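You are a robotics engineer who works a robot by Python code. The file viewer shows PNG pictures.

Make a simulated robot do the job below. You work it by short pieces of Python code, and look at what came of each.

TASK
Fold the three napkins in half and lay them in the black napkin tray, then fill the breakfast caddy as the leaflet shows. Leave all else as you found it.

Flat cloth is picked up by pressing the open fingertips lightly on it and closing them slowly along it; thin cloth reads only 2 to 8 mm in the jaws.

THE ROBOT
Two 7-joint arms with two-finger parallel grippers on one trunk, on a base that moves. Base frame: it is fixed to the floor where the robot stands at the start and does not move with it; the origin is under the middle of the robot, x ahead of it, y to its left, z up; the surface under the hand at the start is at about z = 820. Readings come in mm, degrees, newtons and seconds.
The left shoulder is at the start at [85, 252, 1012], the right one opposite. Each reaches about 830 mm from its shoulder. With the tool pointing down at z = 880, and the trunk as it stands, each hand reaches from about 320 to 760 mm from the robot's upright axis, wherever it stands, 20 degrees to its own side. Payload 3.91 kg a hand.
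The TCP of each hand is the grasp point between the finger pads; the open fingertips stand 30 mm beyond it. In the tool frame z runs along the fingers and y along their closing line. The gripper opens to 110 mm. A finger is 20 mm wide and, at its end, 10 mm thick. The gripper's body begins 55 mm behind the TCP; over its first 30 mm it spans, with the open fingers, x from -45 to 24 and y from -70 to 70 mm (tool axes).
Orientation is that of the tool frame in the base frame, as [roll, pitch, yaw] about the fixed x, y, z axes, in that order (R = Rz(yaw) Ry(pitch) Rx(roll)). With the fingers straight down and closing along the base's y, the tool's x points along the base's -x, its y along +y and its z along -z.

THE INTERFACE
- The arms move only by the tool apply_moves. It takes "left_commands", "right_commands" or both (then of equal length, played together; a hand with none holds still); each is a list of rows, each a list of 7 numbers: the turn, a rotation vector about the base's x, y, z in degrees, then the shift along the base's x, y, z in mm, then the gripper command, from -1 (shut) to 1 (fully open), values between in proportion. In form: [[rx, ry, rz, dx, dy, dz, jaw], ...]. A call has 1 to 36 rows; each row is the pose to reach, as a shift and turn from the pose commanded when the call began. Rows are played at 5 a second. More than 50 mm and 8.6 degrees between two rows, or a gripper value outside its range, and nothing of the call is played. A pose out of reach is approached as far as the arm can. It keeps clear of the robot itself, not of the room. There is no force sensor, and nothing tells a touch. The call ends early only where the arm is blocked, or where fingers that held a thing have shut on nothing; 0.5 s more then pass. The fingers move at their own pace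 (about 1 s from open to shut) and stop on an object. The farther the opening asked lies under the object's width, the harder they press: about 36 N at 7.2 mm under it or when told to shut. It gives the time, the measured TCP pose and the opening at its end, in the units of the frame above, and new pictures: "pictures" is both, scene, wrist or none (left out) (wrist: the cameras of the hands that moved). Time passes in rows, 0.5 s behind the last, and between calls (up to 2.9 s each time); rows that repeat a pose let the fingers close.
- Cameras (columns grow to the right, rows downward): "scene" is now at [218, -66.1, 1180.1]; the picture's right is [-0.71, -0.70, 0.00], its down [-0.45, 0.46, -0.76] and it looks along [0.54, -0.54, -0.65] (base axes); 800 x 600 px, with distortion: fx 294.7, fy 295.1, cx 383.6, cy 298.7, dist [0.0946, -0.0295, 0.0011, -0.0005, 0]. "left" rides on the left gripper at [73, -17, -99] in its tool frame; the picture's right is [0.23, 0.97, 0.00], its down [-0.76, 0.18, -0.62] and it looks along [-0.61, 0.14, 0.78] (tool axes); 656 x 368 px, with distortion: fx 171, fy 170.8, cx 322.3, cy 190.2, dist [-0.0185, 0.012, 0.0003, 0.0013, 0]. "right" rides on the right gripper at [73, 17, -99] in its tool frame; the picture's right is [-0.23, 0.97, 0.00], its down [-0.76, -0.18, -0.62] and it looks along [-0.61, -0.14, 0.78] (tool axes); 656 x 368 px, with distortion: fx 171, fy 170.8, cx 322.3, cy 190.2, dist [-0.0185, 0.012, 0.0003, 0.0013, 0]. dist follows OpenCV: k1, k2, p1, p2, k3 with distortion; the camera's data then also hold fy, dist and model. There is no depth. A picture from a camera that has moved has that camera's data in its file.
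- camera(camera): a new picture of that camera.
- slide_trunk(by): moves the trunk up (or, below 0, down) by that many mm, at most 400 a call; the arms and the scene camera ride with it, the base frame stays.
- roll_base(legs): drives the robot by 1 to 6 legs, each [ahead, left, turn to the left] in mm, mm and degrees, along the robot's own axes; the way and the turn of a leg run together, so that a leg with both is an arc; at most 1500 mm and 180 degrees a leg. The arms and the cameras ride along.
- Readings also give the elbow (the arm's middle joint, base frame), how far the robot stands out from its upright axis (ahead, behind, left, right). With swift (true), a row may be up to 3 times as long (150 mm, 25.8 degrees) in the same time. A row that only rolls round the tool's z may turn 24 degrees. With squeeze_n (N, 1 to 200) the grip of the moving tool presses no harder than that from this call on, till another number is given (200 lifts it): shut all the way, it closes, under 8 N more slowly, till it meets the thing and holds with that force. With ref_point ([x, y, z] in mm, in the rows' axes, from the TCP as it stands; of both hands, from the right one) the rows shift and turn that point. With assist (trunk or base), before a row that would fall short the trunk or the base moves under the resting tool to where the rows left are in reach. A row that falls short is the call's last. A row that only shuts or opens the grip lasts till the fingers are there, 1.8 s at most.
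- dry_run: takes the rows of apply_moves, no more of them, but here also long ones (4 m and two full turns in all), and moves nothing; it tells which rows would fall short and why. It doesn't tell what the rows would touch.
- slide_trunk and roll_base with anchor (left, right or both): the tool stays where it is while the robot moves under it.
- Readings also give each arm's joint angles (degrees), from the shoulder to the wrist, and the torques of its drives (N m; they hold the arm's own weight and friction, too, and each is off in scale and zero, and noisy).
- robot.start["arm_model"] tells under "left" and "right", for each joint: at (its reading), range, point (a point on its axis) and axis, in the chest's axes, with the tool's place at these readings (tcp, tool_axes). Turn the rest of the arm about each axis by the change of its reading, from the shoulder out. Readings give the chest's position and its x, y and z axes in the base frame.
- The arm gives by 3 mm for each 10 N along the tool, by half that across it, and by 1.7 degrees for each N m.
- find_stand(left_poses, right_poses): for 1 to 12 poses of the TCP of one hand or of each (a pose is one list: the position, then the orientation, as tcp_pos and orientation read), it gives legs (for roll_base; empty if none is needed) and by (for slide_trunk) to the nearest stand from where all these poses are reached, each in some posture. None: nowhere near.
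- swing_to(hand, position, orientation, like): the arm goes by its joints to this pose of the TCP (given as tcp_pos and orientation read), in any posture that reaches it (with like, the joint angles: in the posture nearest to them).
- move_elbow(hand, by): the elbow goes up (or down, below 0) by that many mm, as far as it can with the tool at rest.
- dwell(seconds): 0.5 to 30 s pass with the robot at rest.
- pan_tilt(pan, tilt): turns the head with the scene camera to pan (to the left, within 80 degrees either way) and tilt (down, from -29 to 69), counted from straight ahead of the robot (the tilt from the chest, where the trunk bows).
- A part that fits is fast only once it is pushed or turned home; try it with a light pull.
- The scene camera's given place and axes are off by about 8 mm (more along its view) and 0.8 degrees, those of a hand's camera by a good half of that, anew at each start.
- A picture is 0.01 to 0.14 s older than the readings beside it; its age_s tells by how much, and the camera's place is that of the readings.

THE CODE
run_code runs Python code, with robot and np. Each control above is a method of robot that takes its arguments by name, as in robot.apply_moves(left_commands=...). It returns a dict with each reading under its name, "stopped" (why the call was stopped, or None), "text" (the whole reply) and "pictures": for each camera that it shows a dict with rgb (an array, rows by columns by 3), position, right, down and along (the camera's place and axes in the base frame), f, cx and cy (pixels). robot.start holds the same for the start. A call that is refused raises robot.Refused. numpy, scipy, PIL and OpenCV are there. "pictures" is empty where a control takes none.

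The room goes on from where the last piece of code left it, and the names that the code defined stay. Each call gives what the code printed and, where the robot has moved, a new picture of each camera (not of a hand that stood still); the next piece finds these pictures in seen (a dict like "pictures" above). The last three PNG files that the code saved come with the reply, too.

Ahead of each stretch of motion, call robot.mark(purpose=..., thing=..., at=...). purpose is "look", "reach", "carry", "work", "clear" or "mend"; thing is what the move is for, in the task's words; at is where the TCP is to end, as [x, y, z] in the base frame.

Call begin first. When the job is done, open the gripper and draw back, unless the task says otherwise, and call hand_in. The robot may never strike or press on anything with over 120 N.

Request:
begin()

```text
The code runs in /workdir/runs/start0.
time_s: 0.0
left_tcp_pos: [495.6, 23.5, 1004.2]
left_orientation: [179.8, 0.2, -180.0]
left_grip_width: 110.0
left_joint angles: [148.9, 14.8, -89.9, 87.8, -67.3, 97.0, -105.6]
left_joint torques: [15.83, 0.74, 7.88, -2.09, 0.08, 0.0, 0.04]
left_elbow: [387.0, 307.9, 1145.9]
right_tcp_pos: [405.1, -444.7, 1005.9]
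right_orientation: [179.8, 0.3, 179.9]
right_grip_width: 110.0
right_joint angles: [32.0, 111.9, 20.2, 110.3, 116.6, -96.7, 26.7]
right_joint torques: [7.05, 11.14, 5.92, -3.92, 0.08, 0.11, -0.16]
right_elbow: [121.0, -557.1, 1145.1]
trunk travel left (down, up): [-272.0, 242.0]
robot x, y, heading: [5.5, -2.1, 0.0]
stands out: [540.0, 320.0, 370.0, 630.0]
chest position: [68.9, 0.1, 1023.9]
chest axes: [[0.8185, 0.0, -0.5744], [0.0, 1.0, 0.0], [0.5744, 0.0, 0.8185]]
head pan, tilt: [-45.4, 40.2]
at 0 s; pictures: scene, right, left
```

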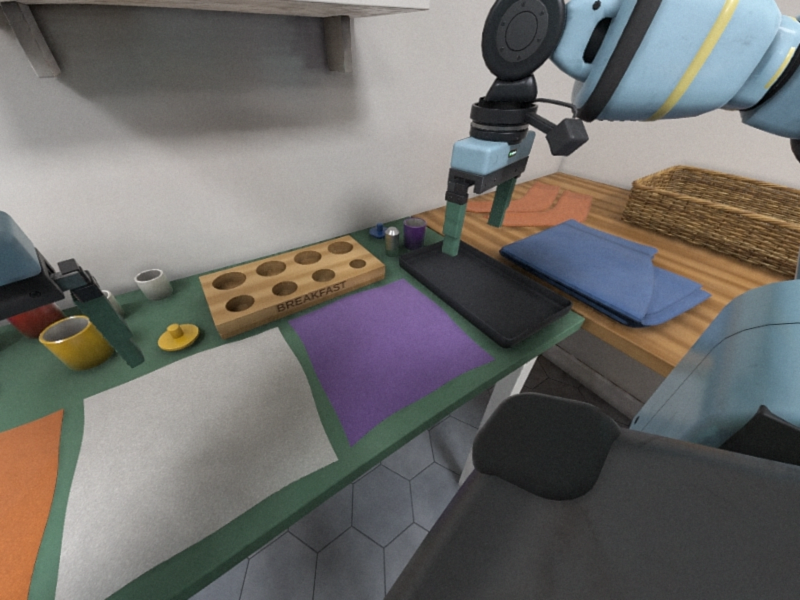

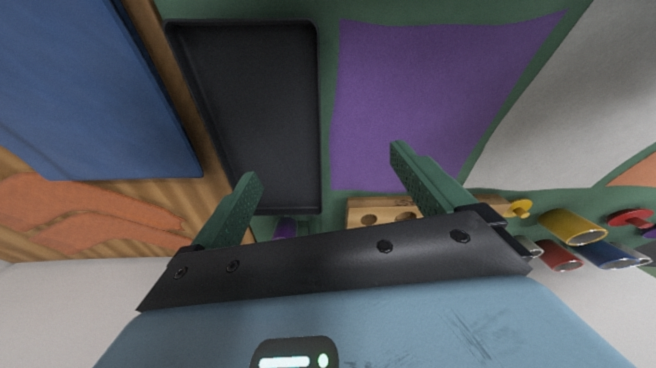

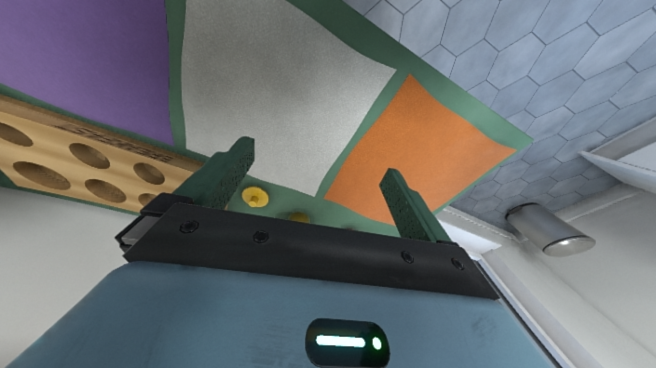

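```python
import json, os
from PIL import Image
s=robot.start
for k,v in s.items():
    if k not in('pictures','text'): print(k, v)
for k,v in s['pictures'].items():
    print(k,{a:b for a,b in v.items() if a!='rgb'})
print(os.listdir('.'))
P={}
P['s0']=s['pictures']['scene'];P['l0']=s['pictures']['left'];P['r0']=s['pictures']['right']
robot.mark(purpose='look',thing='table with napkins, caddy and leaflet',at=[495,23,1004])
r=robot.pan_tilt(pan=5,tilt=35)
print(r['text'])
P['s1']=r['pictures']['scene']
```

```text
stopped None
time_s 0.0
left_tcp_pos [495.6, 23.5, 1004.2]
left_orientation [179.8, 0.2, -180.0]
left_grip_width 110.0
left_joint angles [148.9, 14.8, -89.9, 87.8, -67.3, 97.0, -105.6]
left_joint torques [15.83, 0.74, 7.88, -2.09, 0.08, 0.0, 0.04]
left_elbow [387.0, 307.9, 1145.9]
right_tcp_pos [405.1, -444.7, 1005.9]
right_orientation [179.8, 0.3, 179.9]
right_grip_width 110.0
right_joint angles [32.0, 111.9, 20.2, 110.3, 116.6, -96.7, 26.7]
right_joint torques [7.05, 11.14, 5.92, -3.92, 0.08, 0.11, -0.16]
right_elbow [121.0, -557.1, 1145.1]
trunk travel left (down, up) [-272.0, 242.0]
robot x, y, heading [5.5, -2.1, 0.0]
stands out [540.0, 320.0, 370.0, 630.0]
chest position [68.9, 0.1, 1023.9]
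chest axes [[0.8185, 0.0, -0.5744], [0.0, 1.0, 0.0], [0.5744, 0.0, 0.8185]]
head pan, tilt [-45.4, 40.2]
arm_model {'left': {'at': [148.93, 14.8, -89.91, 87.8, -67.34, 96.95, -105.64], 'range': [[-66.0, 170.0], [-23.0, 147.0], [-147.0, 147.0], [2.0, 144.0], [-164.0, 164.0], [-115.0, 115.0], [-172.0, 172.0]], 'point': [[20.0, 182.0, 0.0], [20.0, 252.0, 0.0], [69.8, 277.5, 82.7], [190.0, 308.0, 282.2], [219.5, 222.8, 331.4], [250.8, 23.0, 383.9], [282.6, 23.1, 339.0]], 'axis': [[0.0, -1.0, 0.0], [-0.8565, 0.0, 0.5162], [-0.499, -0.2554, -0.8281], [0.8567, -0.0014, -0.5158], [-0.1496, 0.9563, -0.2512], [0.7856, 0.2692, 0.5571], [-0.5779, -0.0026, 0.8161]], 'slides': [False, False, False, False, False, False, False], 'tcp': [360.6, 23.5, 228.8], 'tool_axes': [[-0.8161, 0.0005, -0.5779], [-0.0011, 1.0, 0.0024], [0.5779, 0.0026, -0.8161]]}, 'right': {'at': [32.0, 111.95, 20.2, 110.34, 116.63, -96.66, 26.65], 'range': [[-66.0, 170.0], [-23.0, 147.0], [-147.0, 147.0], [2.0, 144.0], [-164.0, 164.0], [-115.0, 115.0], [-172.0, 172.0]], 'point': [[20.0, -182.0, 0.0], [20.0, -252.0, 0.0], [0.2, -344.6, 31.6], [-27.1, -556.8, 128.6], [38.3, -538.0, 205.5], [175.4, -445.3, 333.1], [207.2, -445.1, 288.3]], 'axis': [[0.0, -1.0, 0.0], [-0.8481, 0.0, -0.5299], [-0.198, -0.9275, 0.317], [-0.7541, 0.3508, 0.5553], [0.656, 0.4434, 0.6108], [0.3665, -0.8946, 0.2558], [0.5792, 0.0043, -0.8151]], 'slides': [False, False, False, False, False, False, False], 'tcp': [285.4, -444.5, 178.2], 'tool_axes': [[-0.8152, 0.0018, -0.5792], [-0.001, 1.0, 0.0045], [0.5792, 0.0043, -0.8151]]}}
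scene {'position': array([ 218. ,  -66.1, 1180.1]), 'right': array([-0.7117, -0.7025,  0.    ]), 'down': array([-0.4535,  0.4594, -0.7637]), 'along': array([ 0.5365, -0.5436, -0.6455]), 'f': 294.7, 'cx': 383.6, 'cy': 298.7, 'fy': 295.1, 'dist': array([ 0.0946, -0.0295,  0.0011, -0.0005,  0.    ]), 'model': 'radial', 'age_s': 0.043}
right {'position': array([ 330.9, -427.4, 1104.7]), 'right': array([0.2296, 0.9732, 0.0054]), 'down': array([ 0.7573, -0.1822,  0.6271]), 'along': array([ 0.6113, -0.1399, -0.7789]), 'f': 171.0, 'cx': 322.3, 'cy': 190.2, 'fy': 170.8, 'dist': array([-0.0185,  0.012 ,  0.0003,  0.0013,  0.    ]), 'model': 'radial', 'age_s': 0.033}
left {'position': array([ 422.5,    6.6, 1102.6]), 'right': array([-0.226 ,  0.9741,  0.0014]), 'down': array([0.759 , 0.1752, 0.6271]), 'along': array([ 0.6106,  0.1428, -0.7789]), 'f': 171.0, 'cx': 322.3, 'cy': 190.2, 'fy': 170.8, 'dist': array([-0.0185,  0.012 ,  0.0003,  0.0013,  0.    ]), 'model': 'radial', 'age_s': 0.032}
['now.json', '.link', '.new', '.mark', '.shown', 'printed.txt', 'pics']
time_s: 1.6
left_tcp_pos: [495.6, 23.5, 1004.2]
left_orientation: [179.9, 0.2, -180.0]
left_grip_width: 110.0
left_joint angles: [148.9, 14.8, -89.9, 87.8, -67.3, 97.0, -105.6]
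left_joint torques: [15.84, 0.56, 7.71, -2.03, 0.09, -0.01, 0.02]
left_elbow: [387.0, 307.9, 1145.9]
right_tcp_pos: [405.1, -444.7, 1005.9]
right_orientation: [179.8, 0.3, 179.9]
right_grip_width: 110.0
right_joint angles: [32.0, 111.9, 20.2, 110.3, 116.6, -96.7, 26.6]
right_joint torques: [7.0, 11.36, 6.06, -4.02, 0.13, 0.09, -0.15]
right_elbow: [121.0, -557.1, 1145.1]
trunk travel left (down, up): [-272.0, 242.0]
robot x, y, heading: [5.5, -2.1, 0.0]
stands out: [540.0, 320.0, 370.0, 630.0]
chest position: [68.9, 0.1, 1023.9]
chest axes: [[0.8185, 0.0, -0.5744], [0.0, 1.0, 0.0], [0.5744, 0.0, 0.8185]]
head pan, tilt: [5.1, 34.9]
at 2 s; pictures: scene
```

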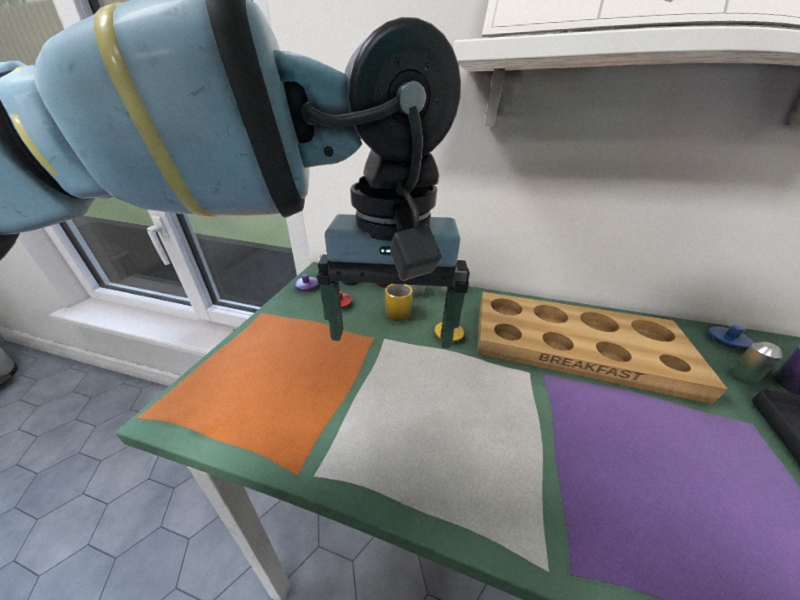

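```python
robot.mark(purpose='look',thing='leaflet',at=[495,23,1004])
r=robot.pan_tilt(pan=-28,tilt=-8)
P['s2']=r['pictures']['scene']
print({a:b for a,b in P['s2'].items() if a!='rgb'})
```

```text
{'position': array([ 237.6,  -45.1, 1264.5]), 'right': array([-0.4687, -0.8834,  0.    ]), 'down': array([ 0.1214, -0.0644, -0.9905]), 'along': array([ 0.875 , -0.4642,  0.1375]), 'f': 294.7, 'cx': 383.6, 'cy': 298.7, 'fy': 295.1, 'dist': array([ 0.0946, -0.0295,  0.0011, -0.0005,  0.    ]), 'model': 'radial', 'age_s': 0.023}
at 3 s; pictures: scene
```

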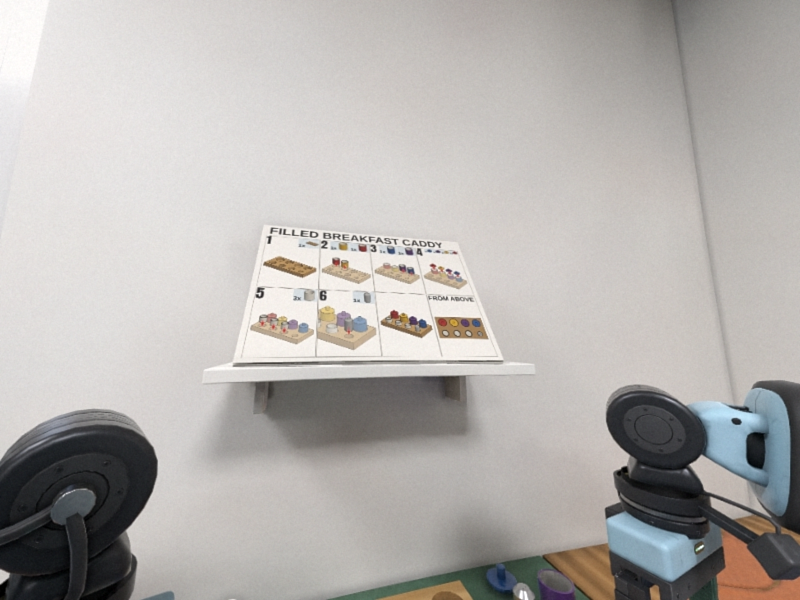

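```python
import cv2
def crop(p,box,s,name):
    im=p['rgb'] if isinstance(p,dict) else p
    x0,y0,x1,y1=box
    c=cv2.resize(np.ascontiguousarray(im[y0:y1,x0:x1]),None,fx=s,fy=s,interpolation=cv2.INTER_CUBIC)
    Image.fromarray(c).save(name)
ims=[P['s2']['rgb'].astype(float)]
for i in range(7):
    ims.append(robot.camera(camera='scene')['pictures']['scene']['rgb'].astype(float))
av=np.clip(np.mean(ims,0),0,255).astype(np.uint8)
crop(av,(225,215,515,375),5,'a.png')
crop(av,(370,235,510,370),9,'b.png')
crop(av,(240,230,385,365),9,'c.png')
```

```text
at 3 s; pictures: a.png, b.png, c.png
```

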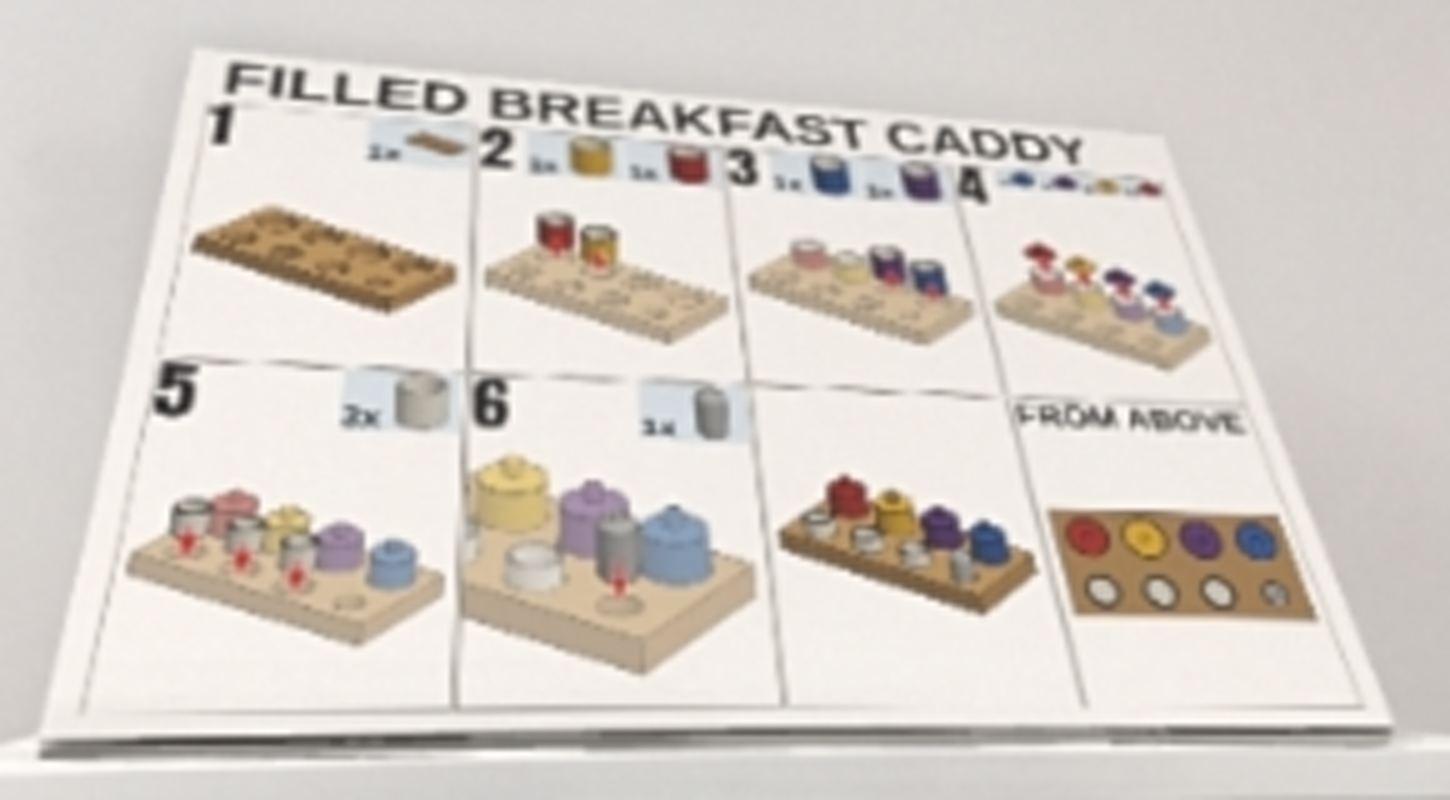

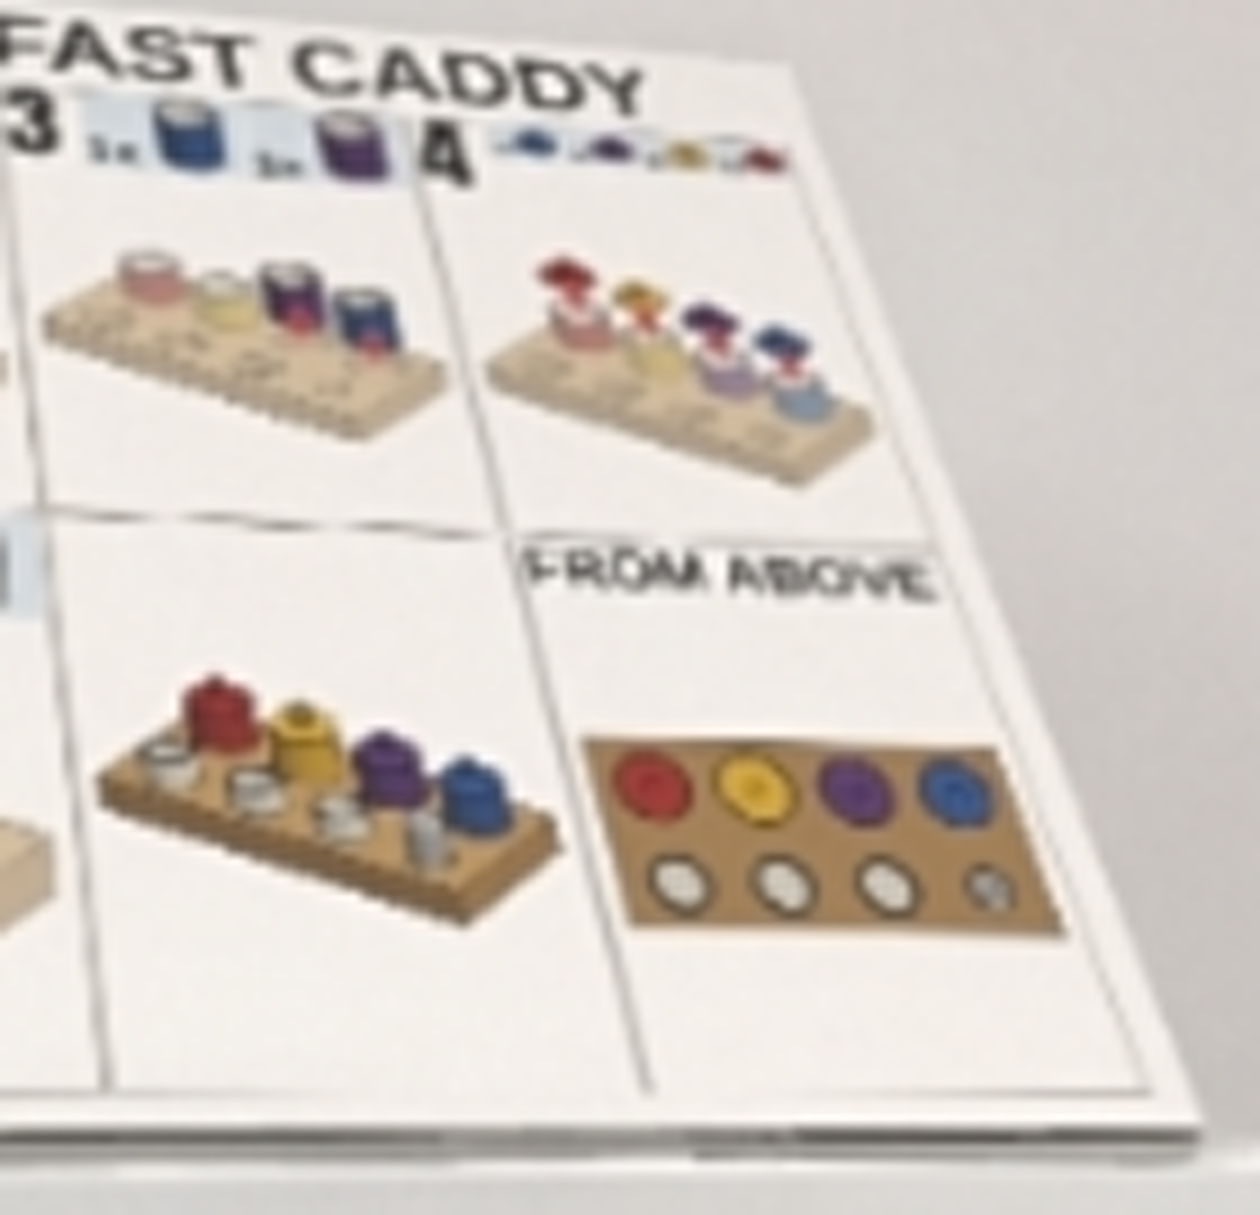

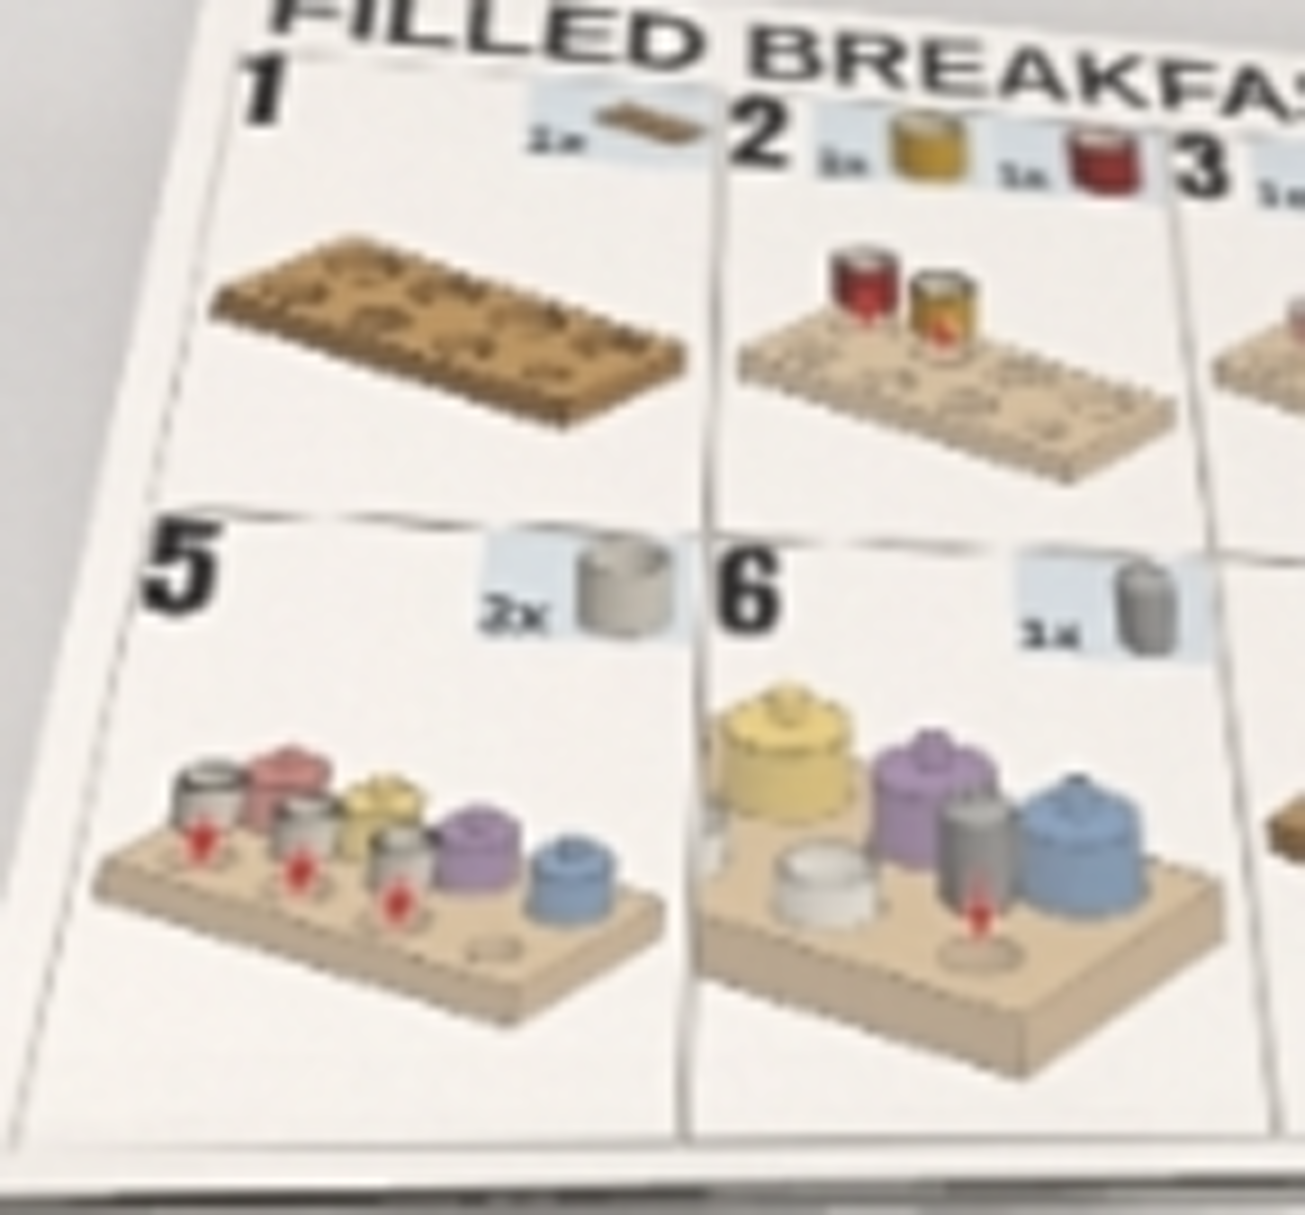

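```python
from scipy.spatial.transform import Rotation as Rot
def KD(p): return np.array([[p['f'],0,p['cx']],[0,p['fy'],p['cy']],[0,0,1.]]),np.array(p['dist'],float)
def Rc(p):
    M=np.array([p['right'],p['down'],p['along']],float)
    U,_,V=np.linalg.svd(M);return U@V
def ray(p,uv):
    K,D=KD(p);uv=np.array(uv,float).reshape(-1,1,2)
    n=cv2.undistortPointsIter(uv,K,D,None,None,(cv2.TERM_CRITERIA_COUNT|cv2.TERM_CRITERIA_EPS,100,1e-9)).reshape(-1,2)
    d=np.c_[n,np.ones(len(n))]@Rc(p)
    return d/np.linalg.norm(d,axis=1)[:,None]
def onz(p,uv,z):
    d=ray(p,uv);c=np.array(p['position'],float)
    return c+d*((z-c[2])/d[:,2])[:,None]
def proj(p,X):
    K,D=KD(p);X=np.array(X,float).reshape(-1,3)
    q=(X-p['position'])@Rc(p).T
    x=q[:,0]/q[:,2];y=q[:,1]/q[:,2];r2=x*x+y*y
    k=1+D[0]*r2+D[1]*r2*r2
    u=x*k+2*D[2]*x*y+D[3]*(r2+2*x*x);v=y*k+D[2]*(r2+2*y*y)+2*D[3]*x*y
    o=np.c_[u*K[0,0]+K[0,2],v*K[1,1]+K[1,2]]
    lim=3.3 if p['f']>200 else 7
    o[(q[:,2]<=0)|(r2>lim)]=-1000
    return o
def tri(obs):
    A=np.zeros((3,3));b=np.zeros(3)
    for p,uv in obs:
        d=ray(p,uv)[0];M=np.eye(3)-np.outer(d,d);A+=M;b+=M@p['position']
    X=np.linalg.solve(A,b)
    return X,[np.round(proj(p,X)[0]-uv,1) for p,uv in obs]
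def top(p,z,xr,yr,s=1.0,grid=50,name=None):
    xs=np.arange(xr[1],xr[0],-1/s);ys=np.arange(yr[1],yr[0],-1/s)
    Y,X=np.meshgrid(ys,xs)
    uv=proj(p,np.c_[X.ravel(),Y.ravel(),np.full(X.size,z)]).astype(np.float32)
    im=cv2.remap(p['rgb'],uv[:,0].reshape(X.shape),uv[:,1].reshape(X.shape),cv2.INTER_CUBIC)
    if grid:
        ov=im.copy()
        for x in range(int(np.ceil(xr[0]/grid)*grid),xr[1],grid):
            r=int((xr[1]-x)*s);cv2.line(ov,(0,r),(im.shape[1],r),(0,255,255),1);cv2.putText(im,str(x),(2,r-2),0,0.4,(255,255,0),1)
        for y in range(int(np.ceil(yr[0]/grid)*grid),yr[1],grid):
            c=int((yr[1]-y)*s);cv2.line(ov,(c,0),(c,im.shape[0]),(0,255,255),1);cv2.putText(im,str(y),(c+2,12),0,0.4,(255,255,0),1)
        im=cv2.addWeighted(im,0.8,ov,0.2,0)
    if name: Image.fromarray(im).save(name)
    return im
def shot(cam='scene',n=5):
    ps=[robot.camera(camera=cam)['pictures'][cam] for i in range(n)]
    p=dict(ps[-1]);p['rgb']=np.clip(np.mean([q['rgb'].astype(float) for q in ps],0)+.5,0,255).astype(np.uint8);return p
robot.mark(purpose='look',thing='napkins, tray and caddy',at=[495,23,1004])
r=robot.pan_tilt(pan=-22,tilt=48)
P['s3']=shot()
print({a:b for a,b in P['s3'].items() if a!='rgb'})
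top(P['s3'],820,(100,900),(-800,600),1.0,name='a.png')
top(P['s1'],820,(100,900),(-800,600),1.0,name='b.png')
top(P['s0'],820,(100,900),(-800,600),1.0,name='c.png')
```

```text
{'position': array([ 232.4,  -32.2, 1168.1]), 'right': array([-0.3749, -0.9271,  0.    ]), 'down': array([-0.688 ,  0.2782, -0.6702]), 'along': array([ 0.6213, -0.2513, -0.7422]), 'f': 294.7, 'cx': 383.6, 'cy': 298.7, 'fy': 295.1, 'dist': array([ 0.0946, -0.0295,  0.0011, -0.0005,  0.    ]), 'model': 'radial', 'age_s': 0.034}
at 5 s; pictures: scene, a.png, b.png, c.png
```

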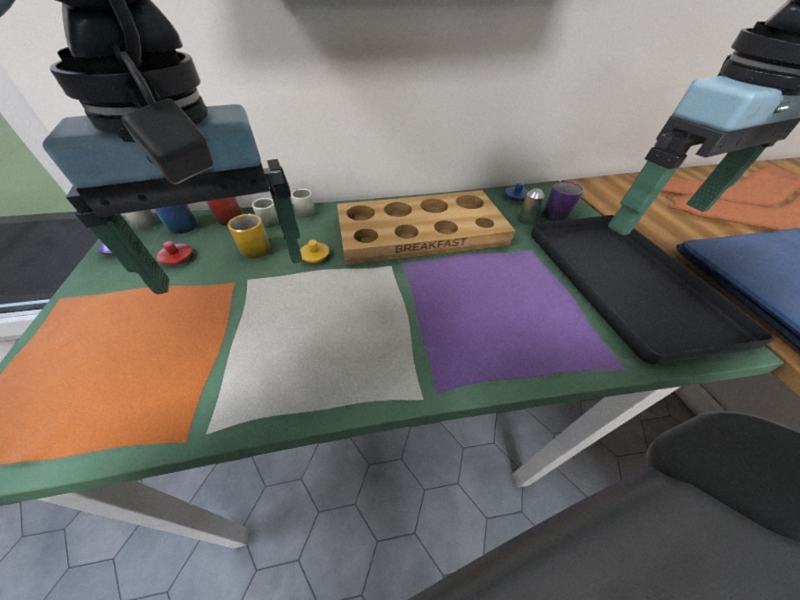

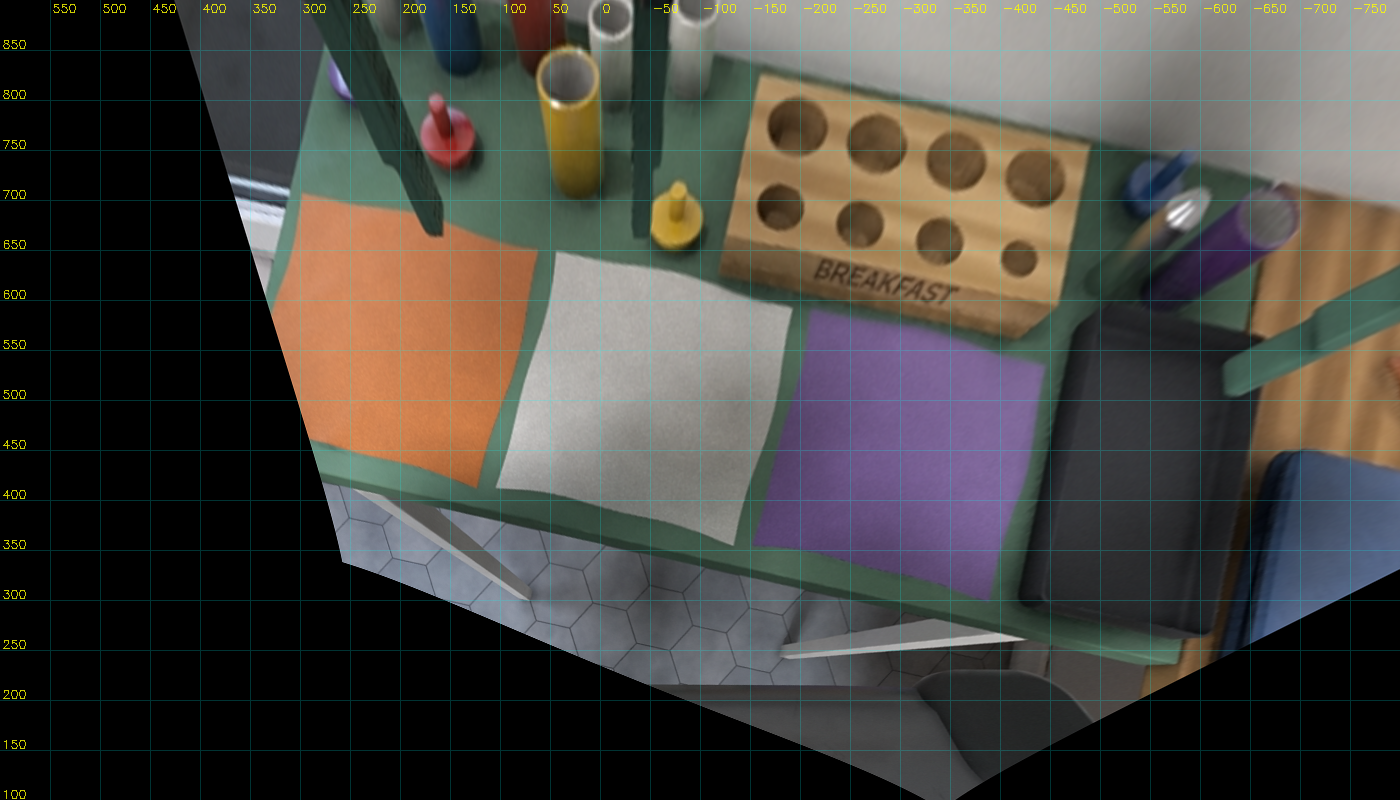

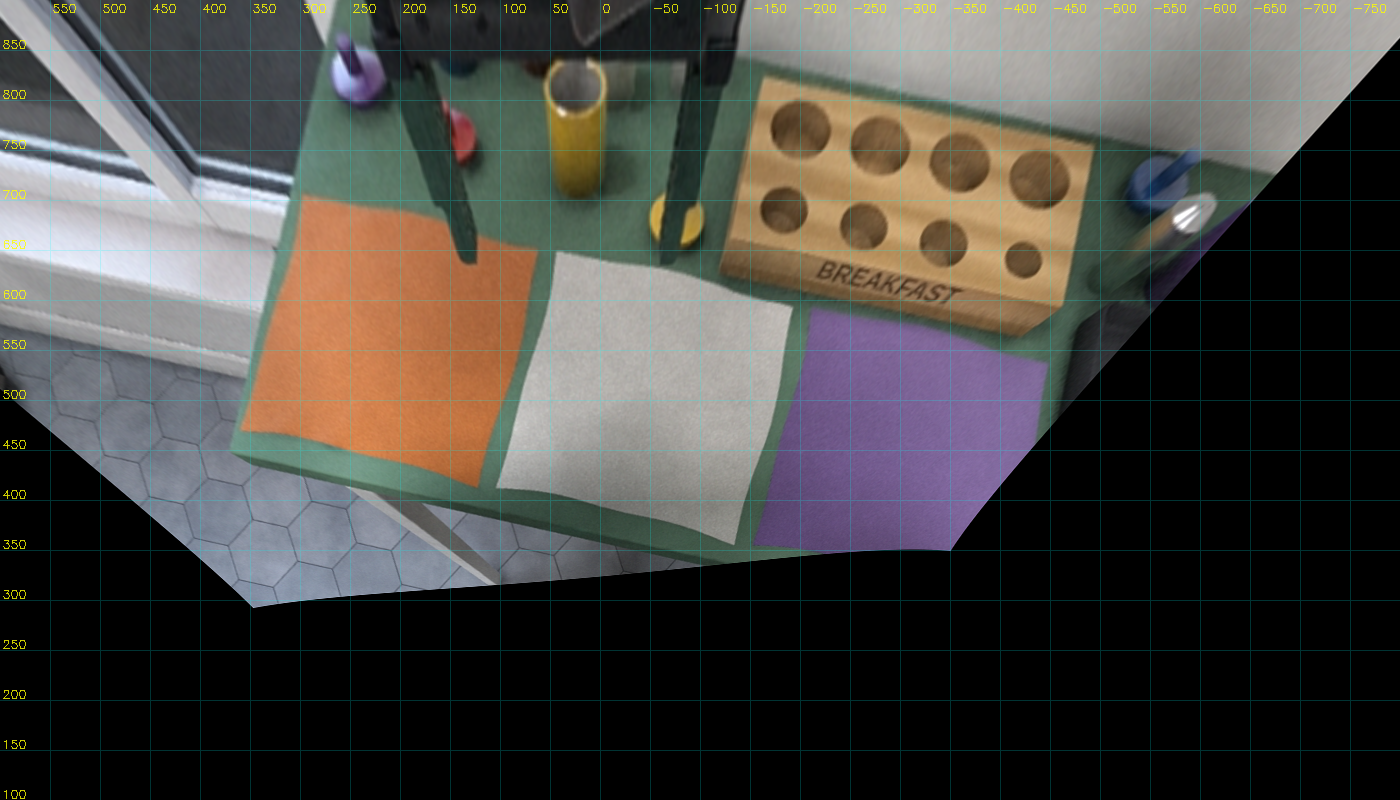

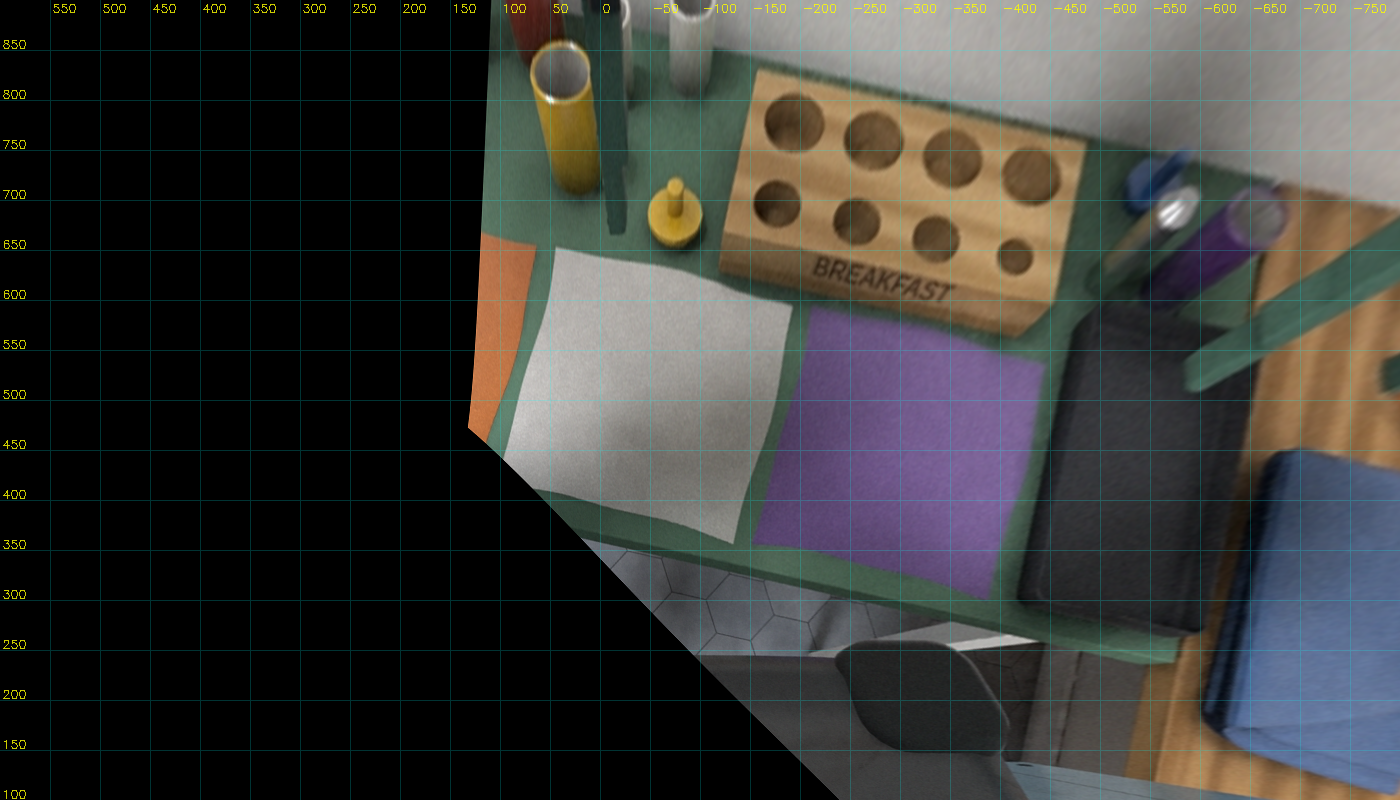

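```python
P['l0']=shot('left');P['r0']=shot('right')
top(P['l0'],820,(100,900),(-800,600),1.0,name='a.png')
top(P['r0'],820,(100,900),(-800,600),1.0,name='b.png')
crop(P['s3'],(80,160,620,300),3,'c.png')
```

```text
at 5 s; pictures: a.png, b.png, c.png
```

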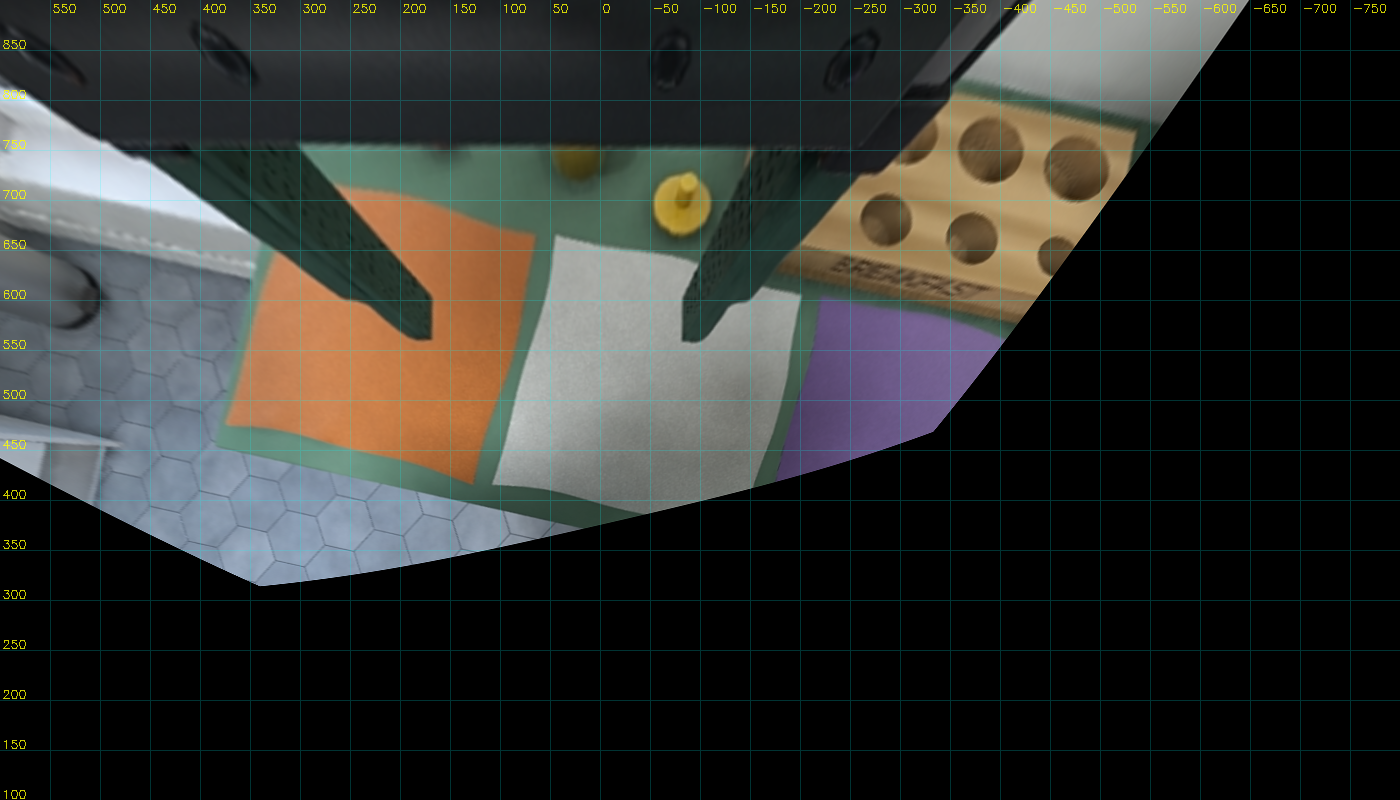

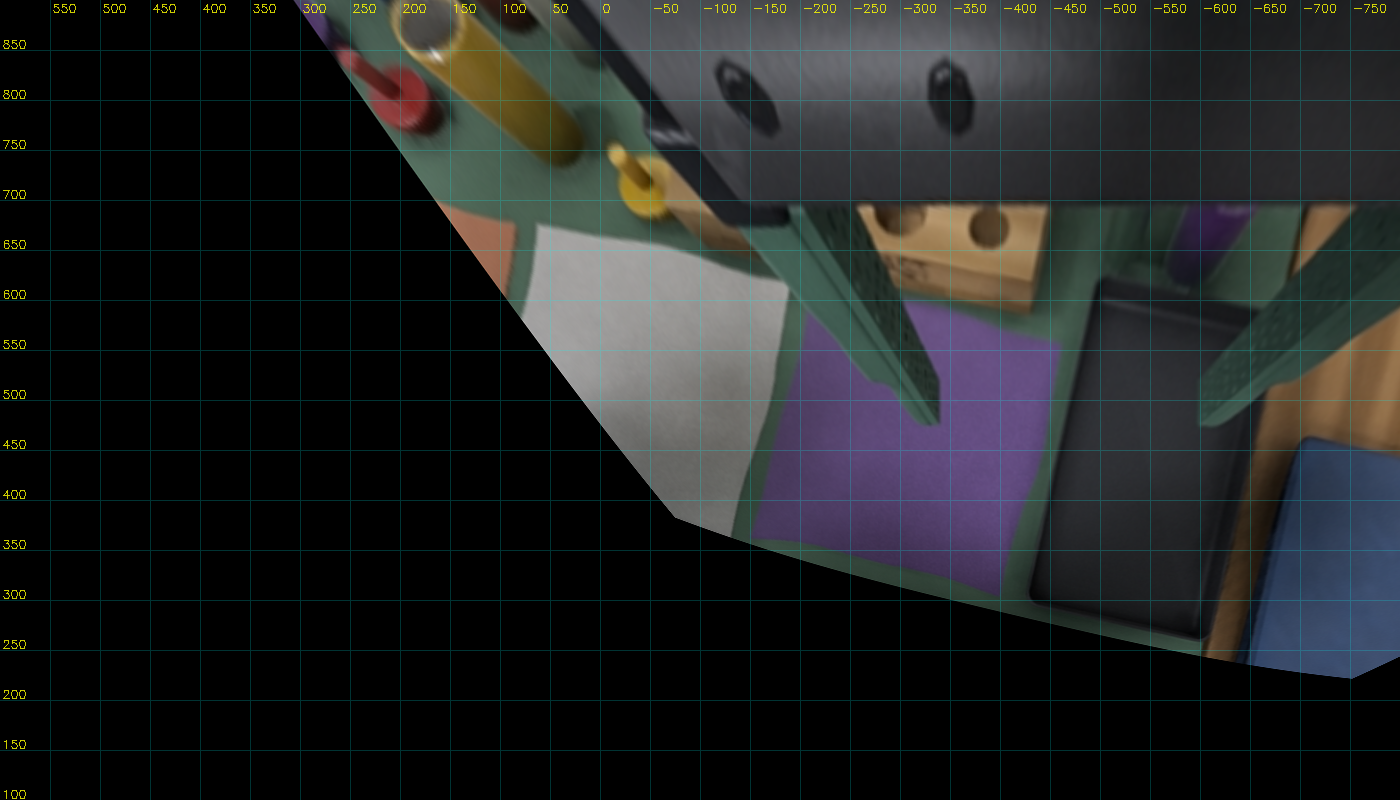

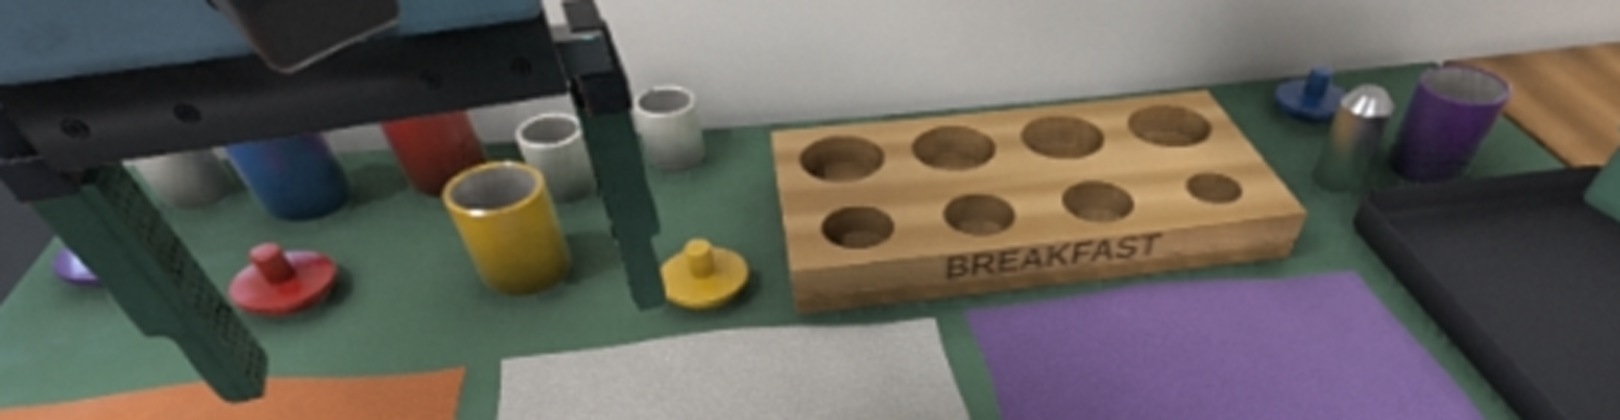

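```python
def mosaic(items,name,h=12,s=10,cols=6):
    tiles=[]
    for lab,p,uv in items:
        u,v=uv
        M=np.array([[1/s,0,u-h+0.5/s],[0,1/s,v-h+0.5/s]])
        t=cv2.warpAffine(p['rgb'],M,(2*h*s,2*h*s),flags=cv2.INTER_CUBIC|cv2.WARP_INVERSE_MAP)
        c=h*s
        for a,b in(((c-12,c),(c-4,c)),((c+4,c),(c+12,c)),((c,c-12),(c,c-4)),((c,c+4),(c,c+12))): cv2.line(t,a,b,(0,255,255),1)
        cv2.putText(t,'%s %.1f,%.1f'%(lab,u,v),(2,12),0,0.42,(255,255,0),1)
        t[:,-1]=255;t[-1]=255
        tiles.append(t)
    while len(tiles)%cols: tiles.append(np.zeros_like(tiles[0]))
    Image.fromarray(np.vstack([np.hstack(tiles[i:i+cols]) for i in range(0,len(tiles),cols)])).save(name)
def tp(px,py): return [900-py,600-px,820]
G={'s3':{'oFR':(538,251),'oNR':(478,488),'wFL':(557,252),'wFR':(793,308),'wNL':(496,488),'wNR':(734,545),'pFL':(811,309),'pFR':(1045,366),'pNL':(753,546),'pNR':(989,601),'oFL':(303,193)},
's1':{'oFR':(538,251),'oNR':(478,488),'wFL':(557,251),'wFR':(793,308),'wNL':(497,487),'wNR':(734,545),'pFL':(812,309),'pFR':(1048,364),'oFL':(303,196),'oNL':(241,430)},
's0':{'oFR':(536,245),'wFL':(556,247),'wFR':(792,306),'wNR':(733,544),'pFL':(811,307),'pFR':(1045,365),'pNL':(753,544),'pNR':(988,600)},
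'l0':{'oFR':(536,235),'oNR':(473,485),'wFL':(556,236),'wFR':(801,295),'wNL':(492,485),'pFL':(821,296),'oNL':(226,425)},
'r0':{'oFR':(516,223),'wFL':(537,225),'pFR':(1062,346),'pNL':(750,538),'pNR':(999,597)}}
OB={}
for k,d in G.items():
    for n,q in d.items():
        uv=proj(P[k],tp(*q))[0]
        OB[k,n]=uv
it=[(k+n,P[k],uv) for (k,n),uv in OB.items()]
mosaic(it[:21],'a.png',cols=6);mosaic(it[21:],'b.png',cols=6)
```

```text
at 5 s; pictures: a.png, b.png
```

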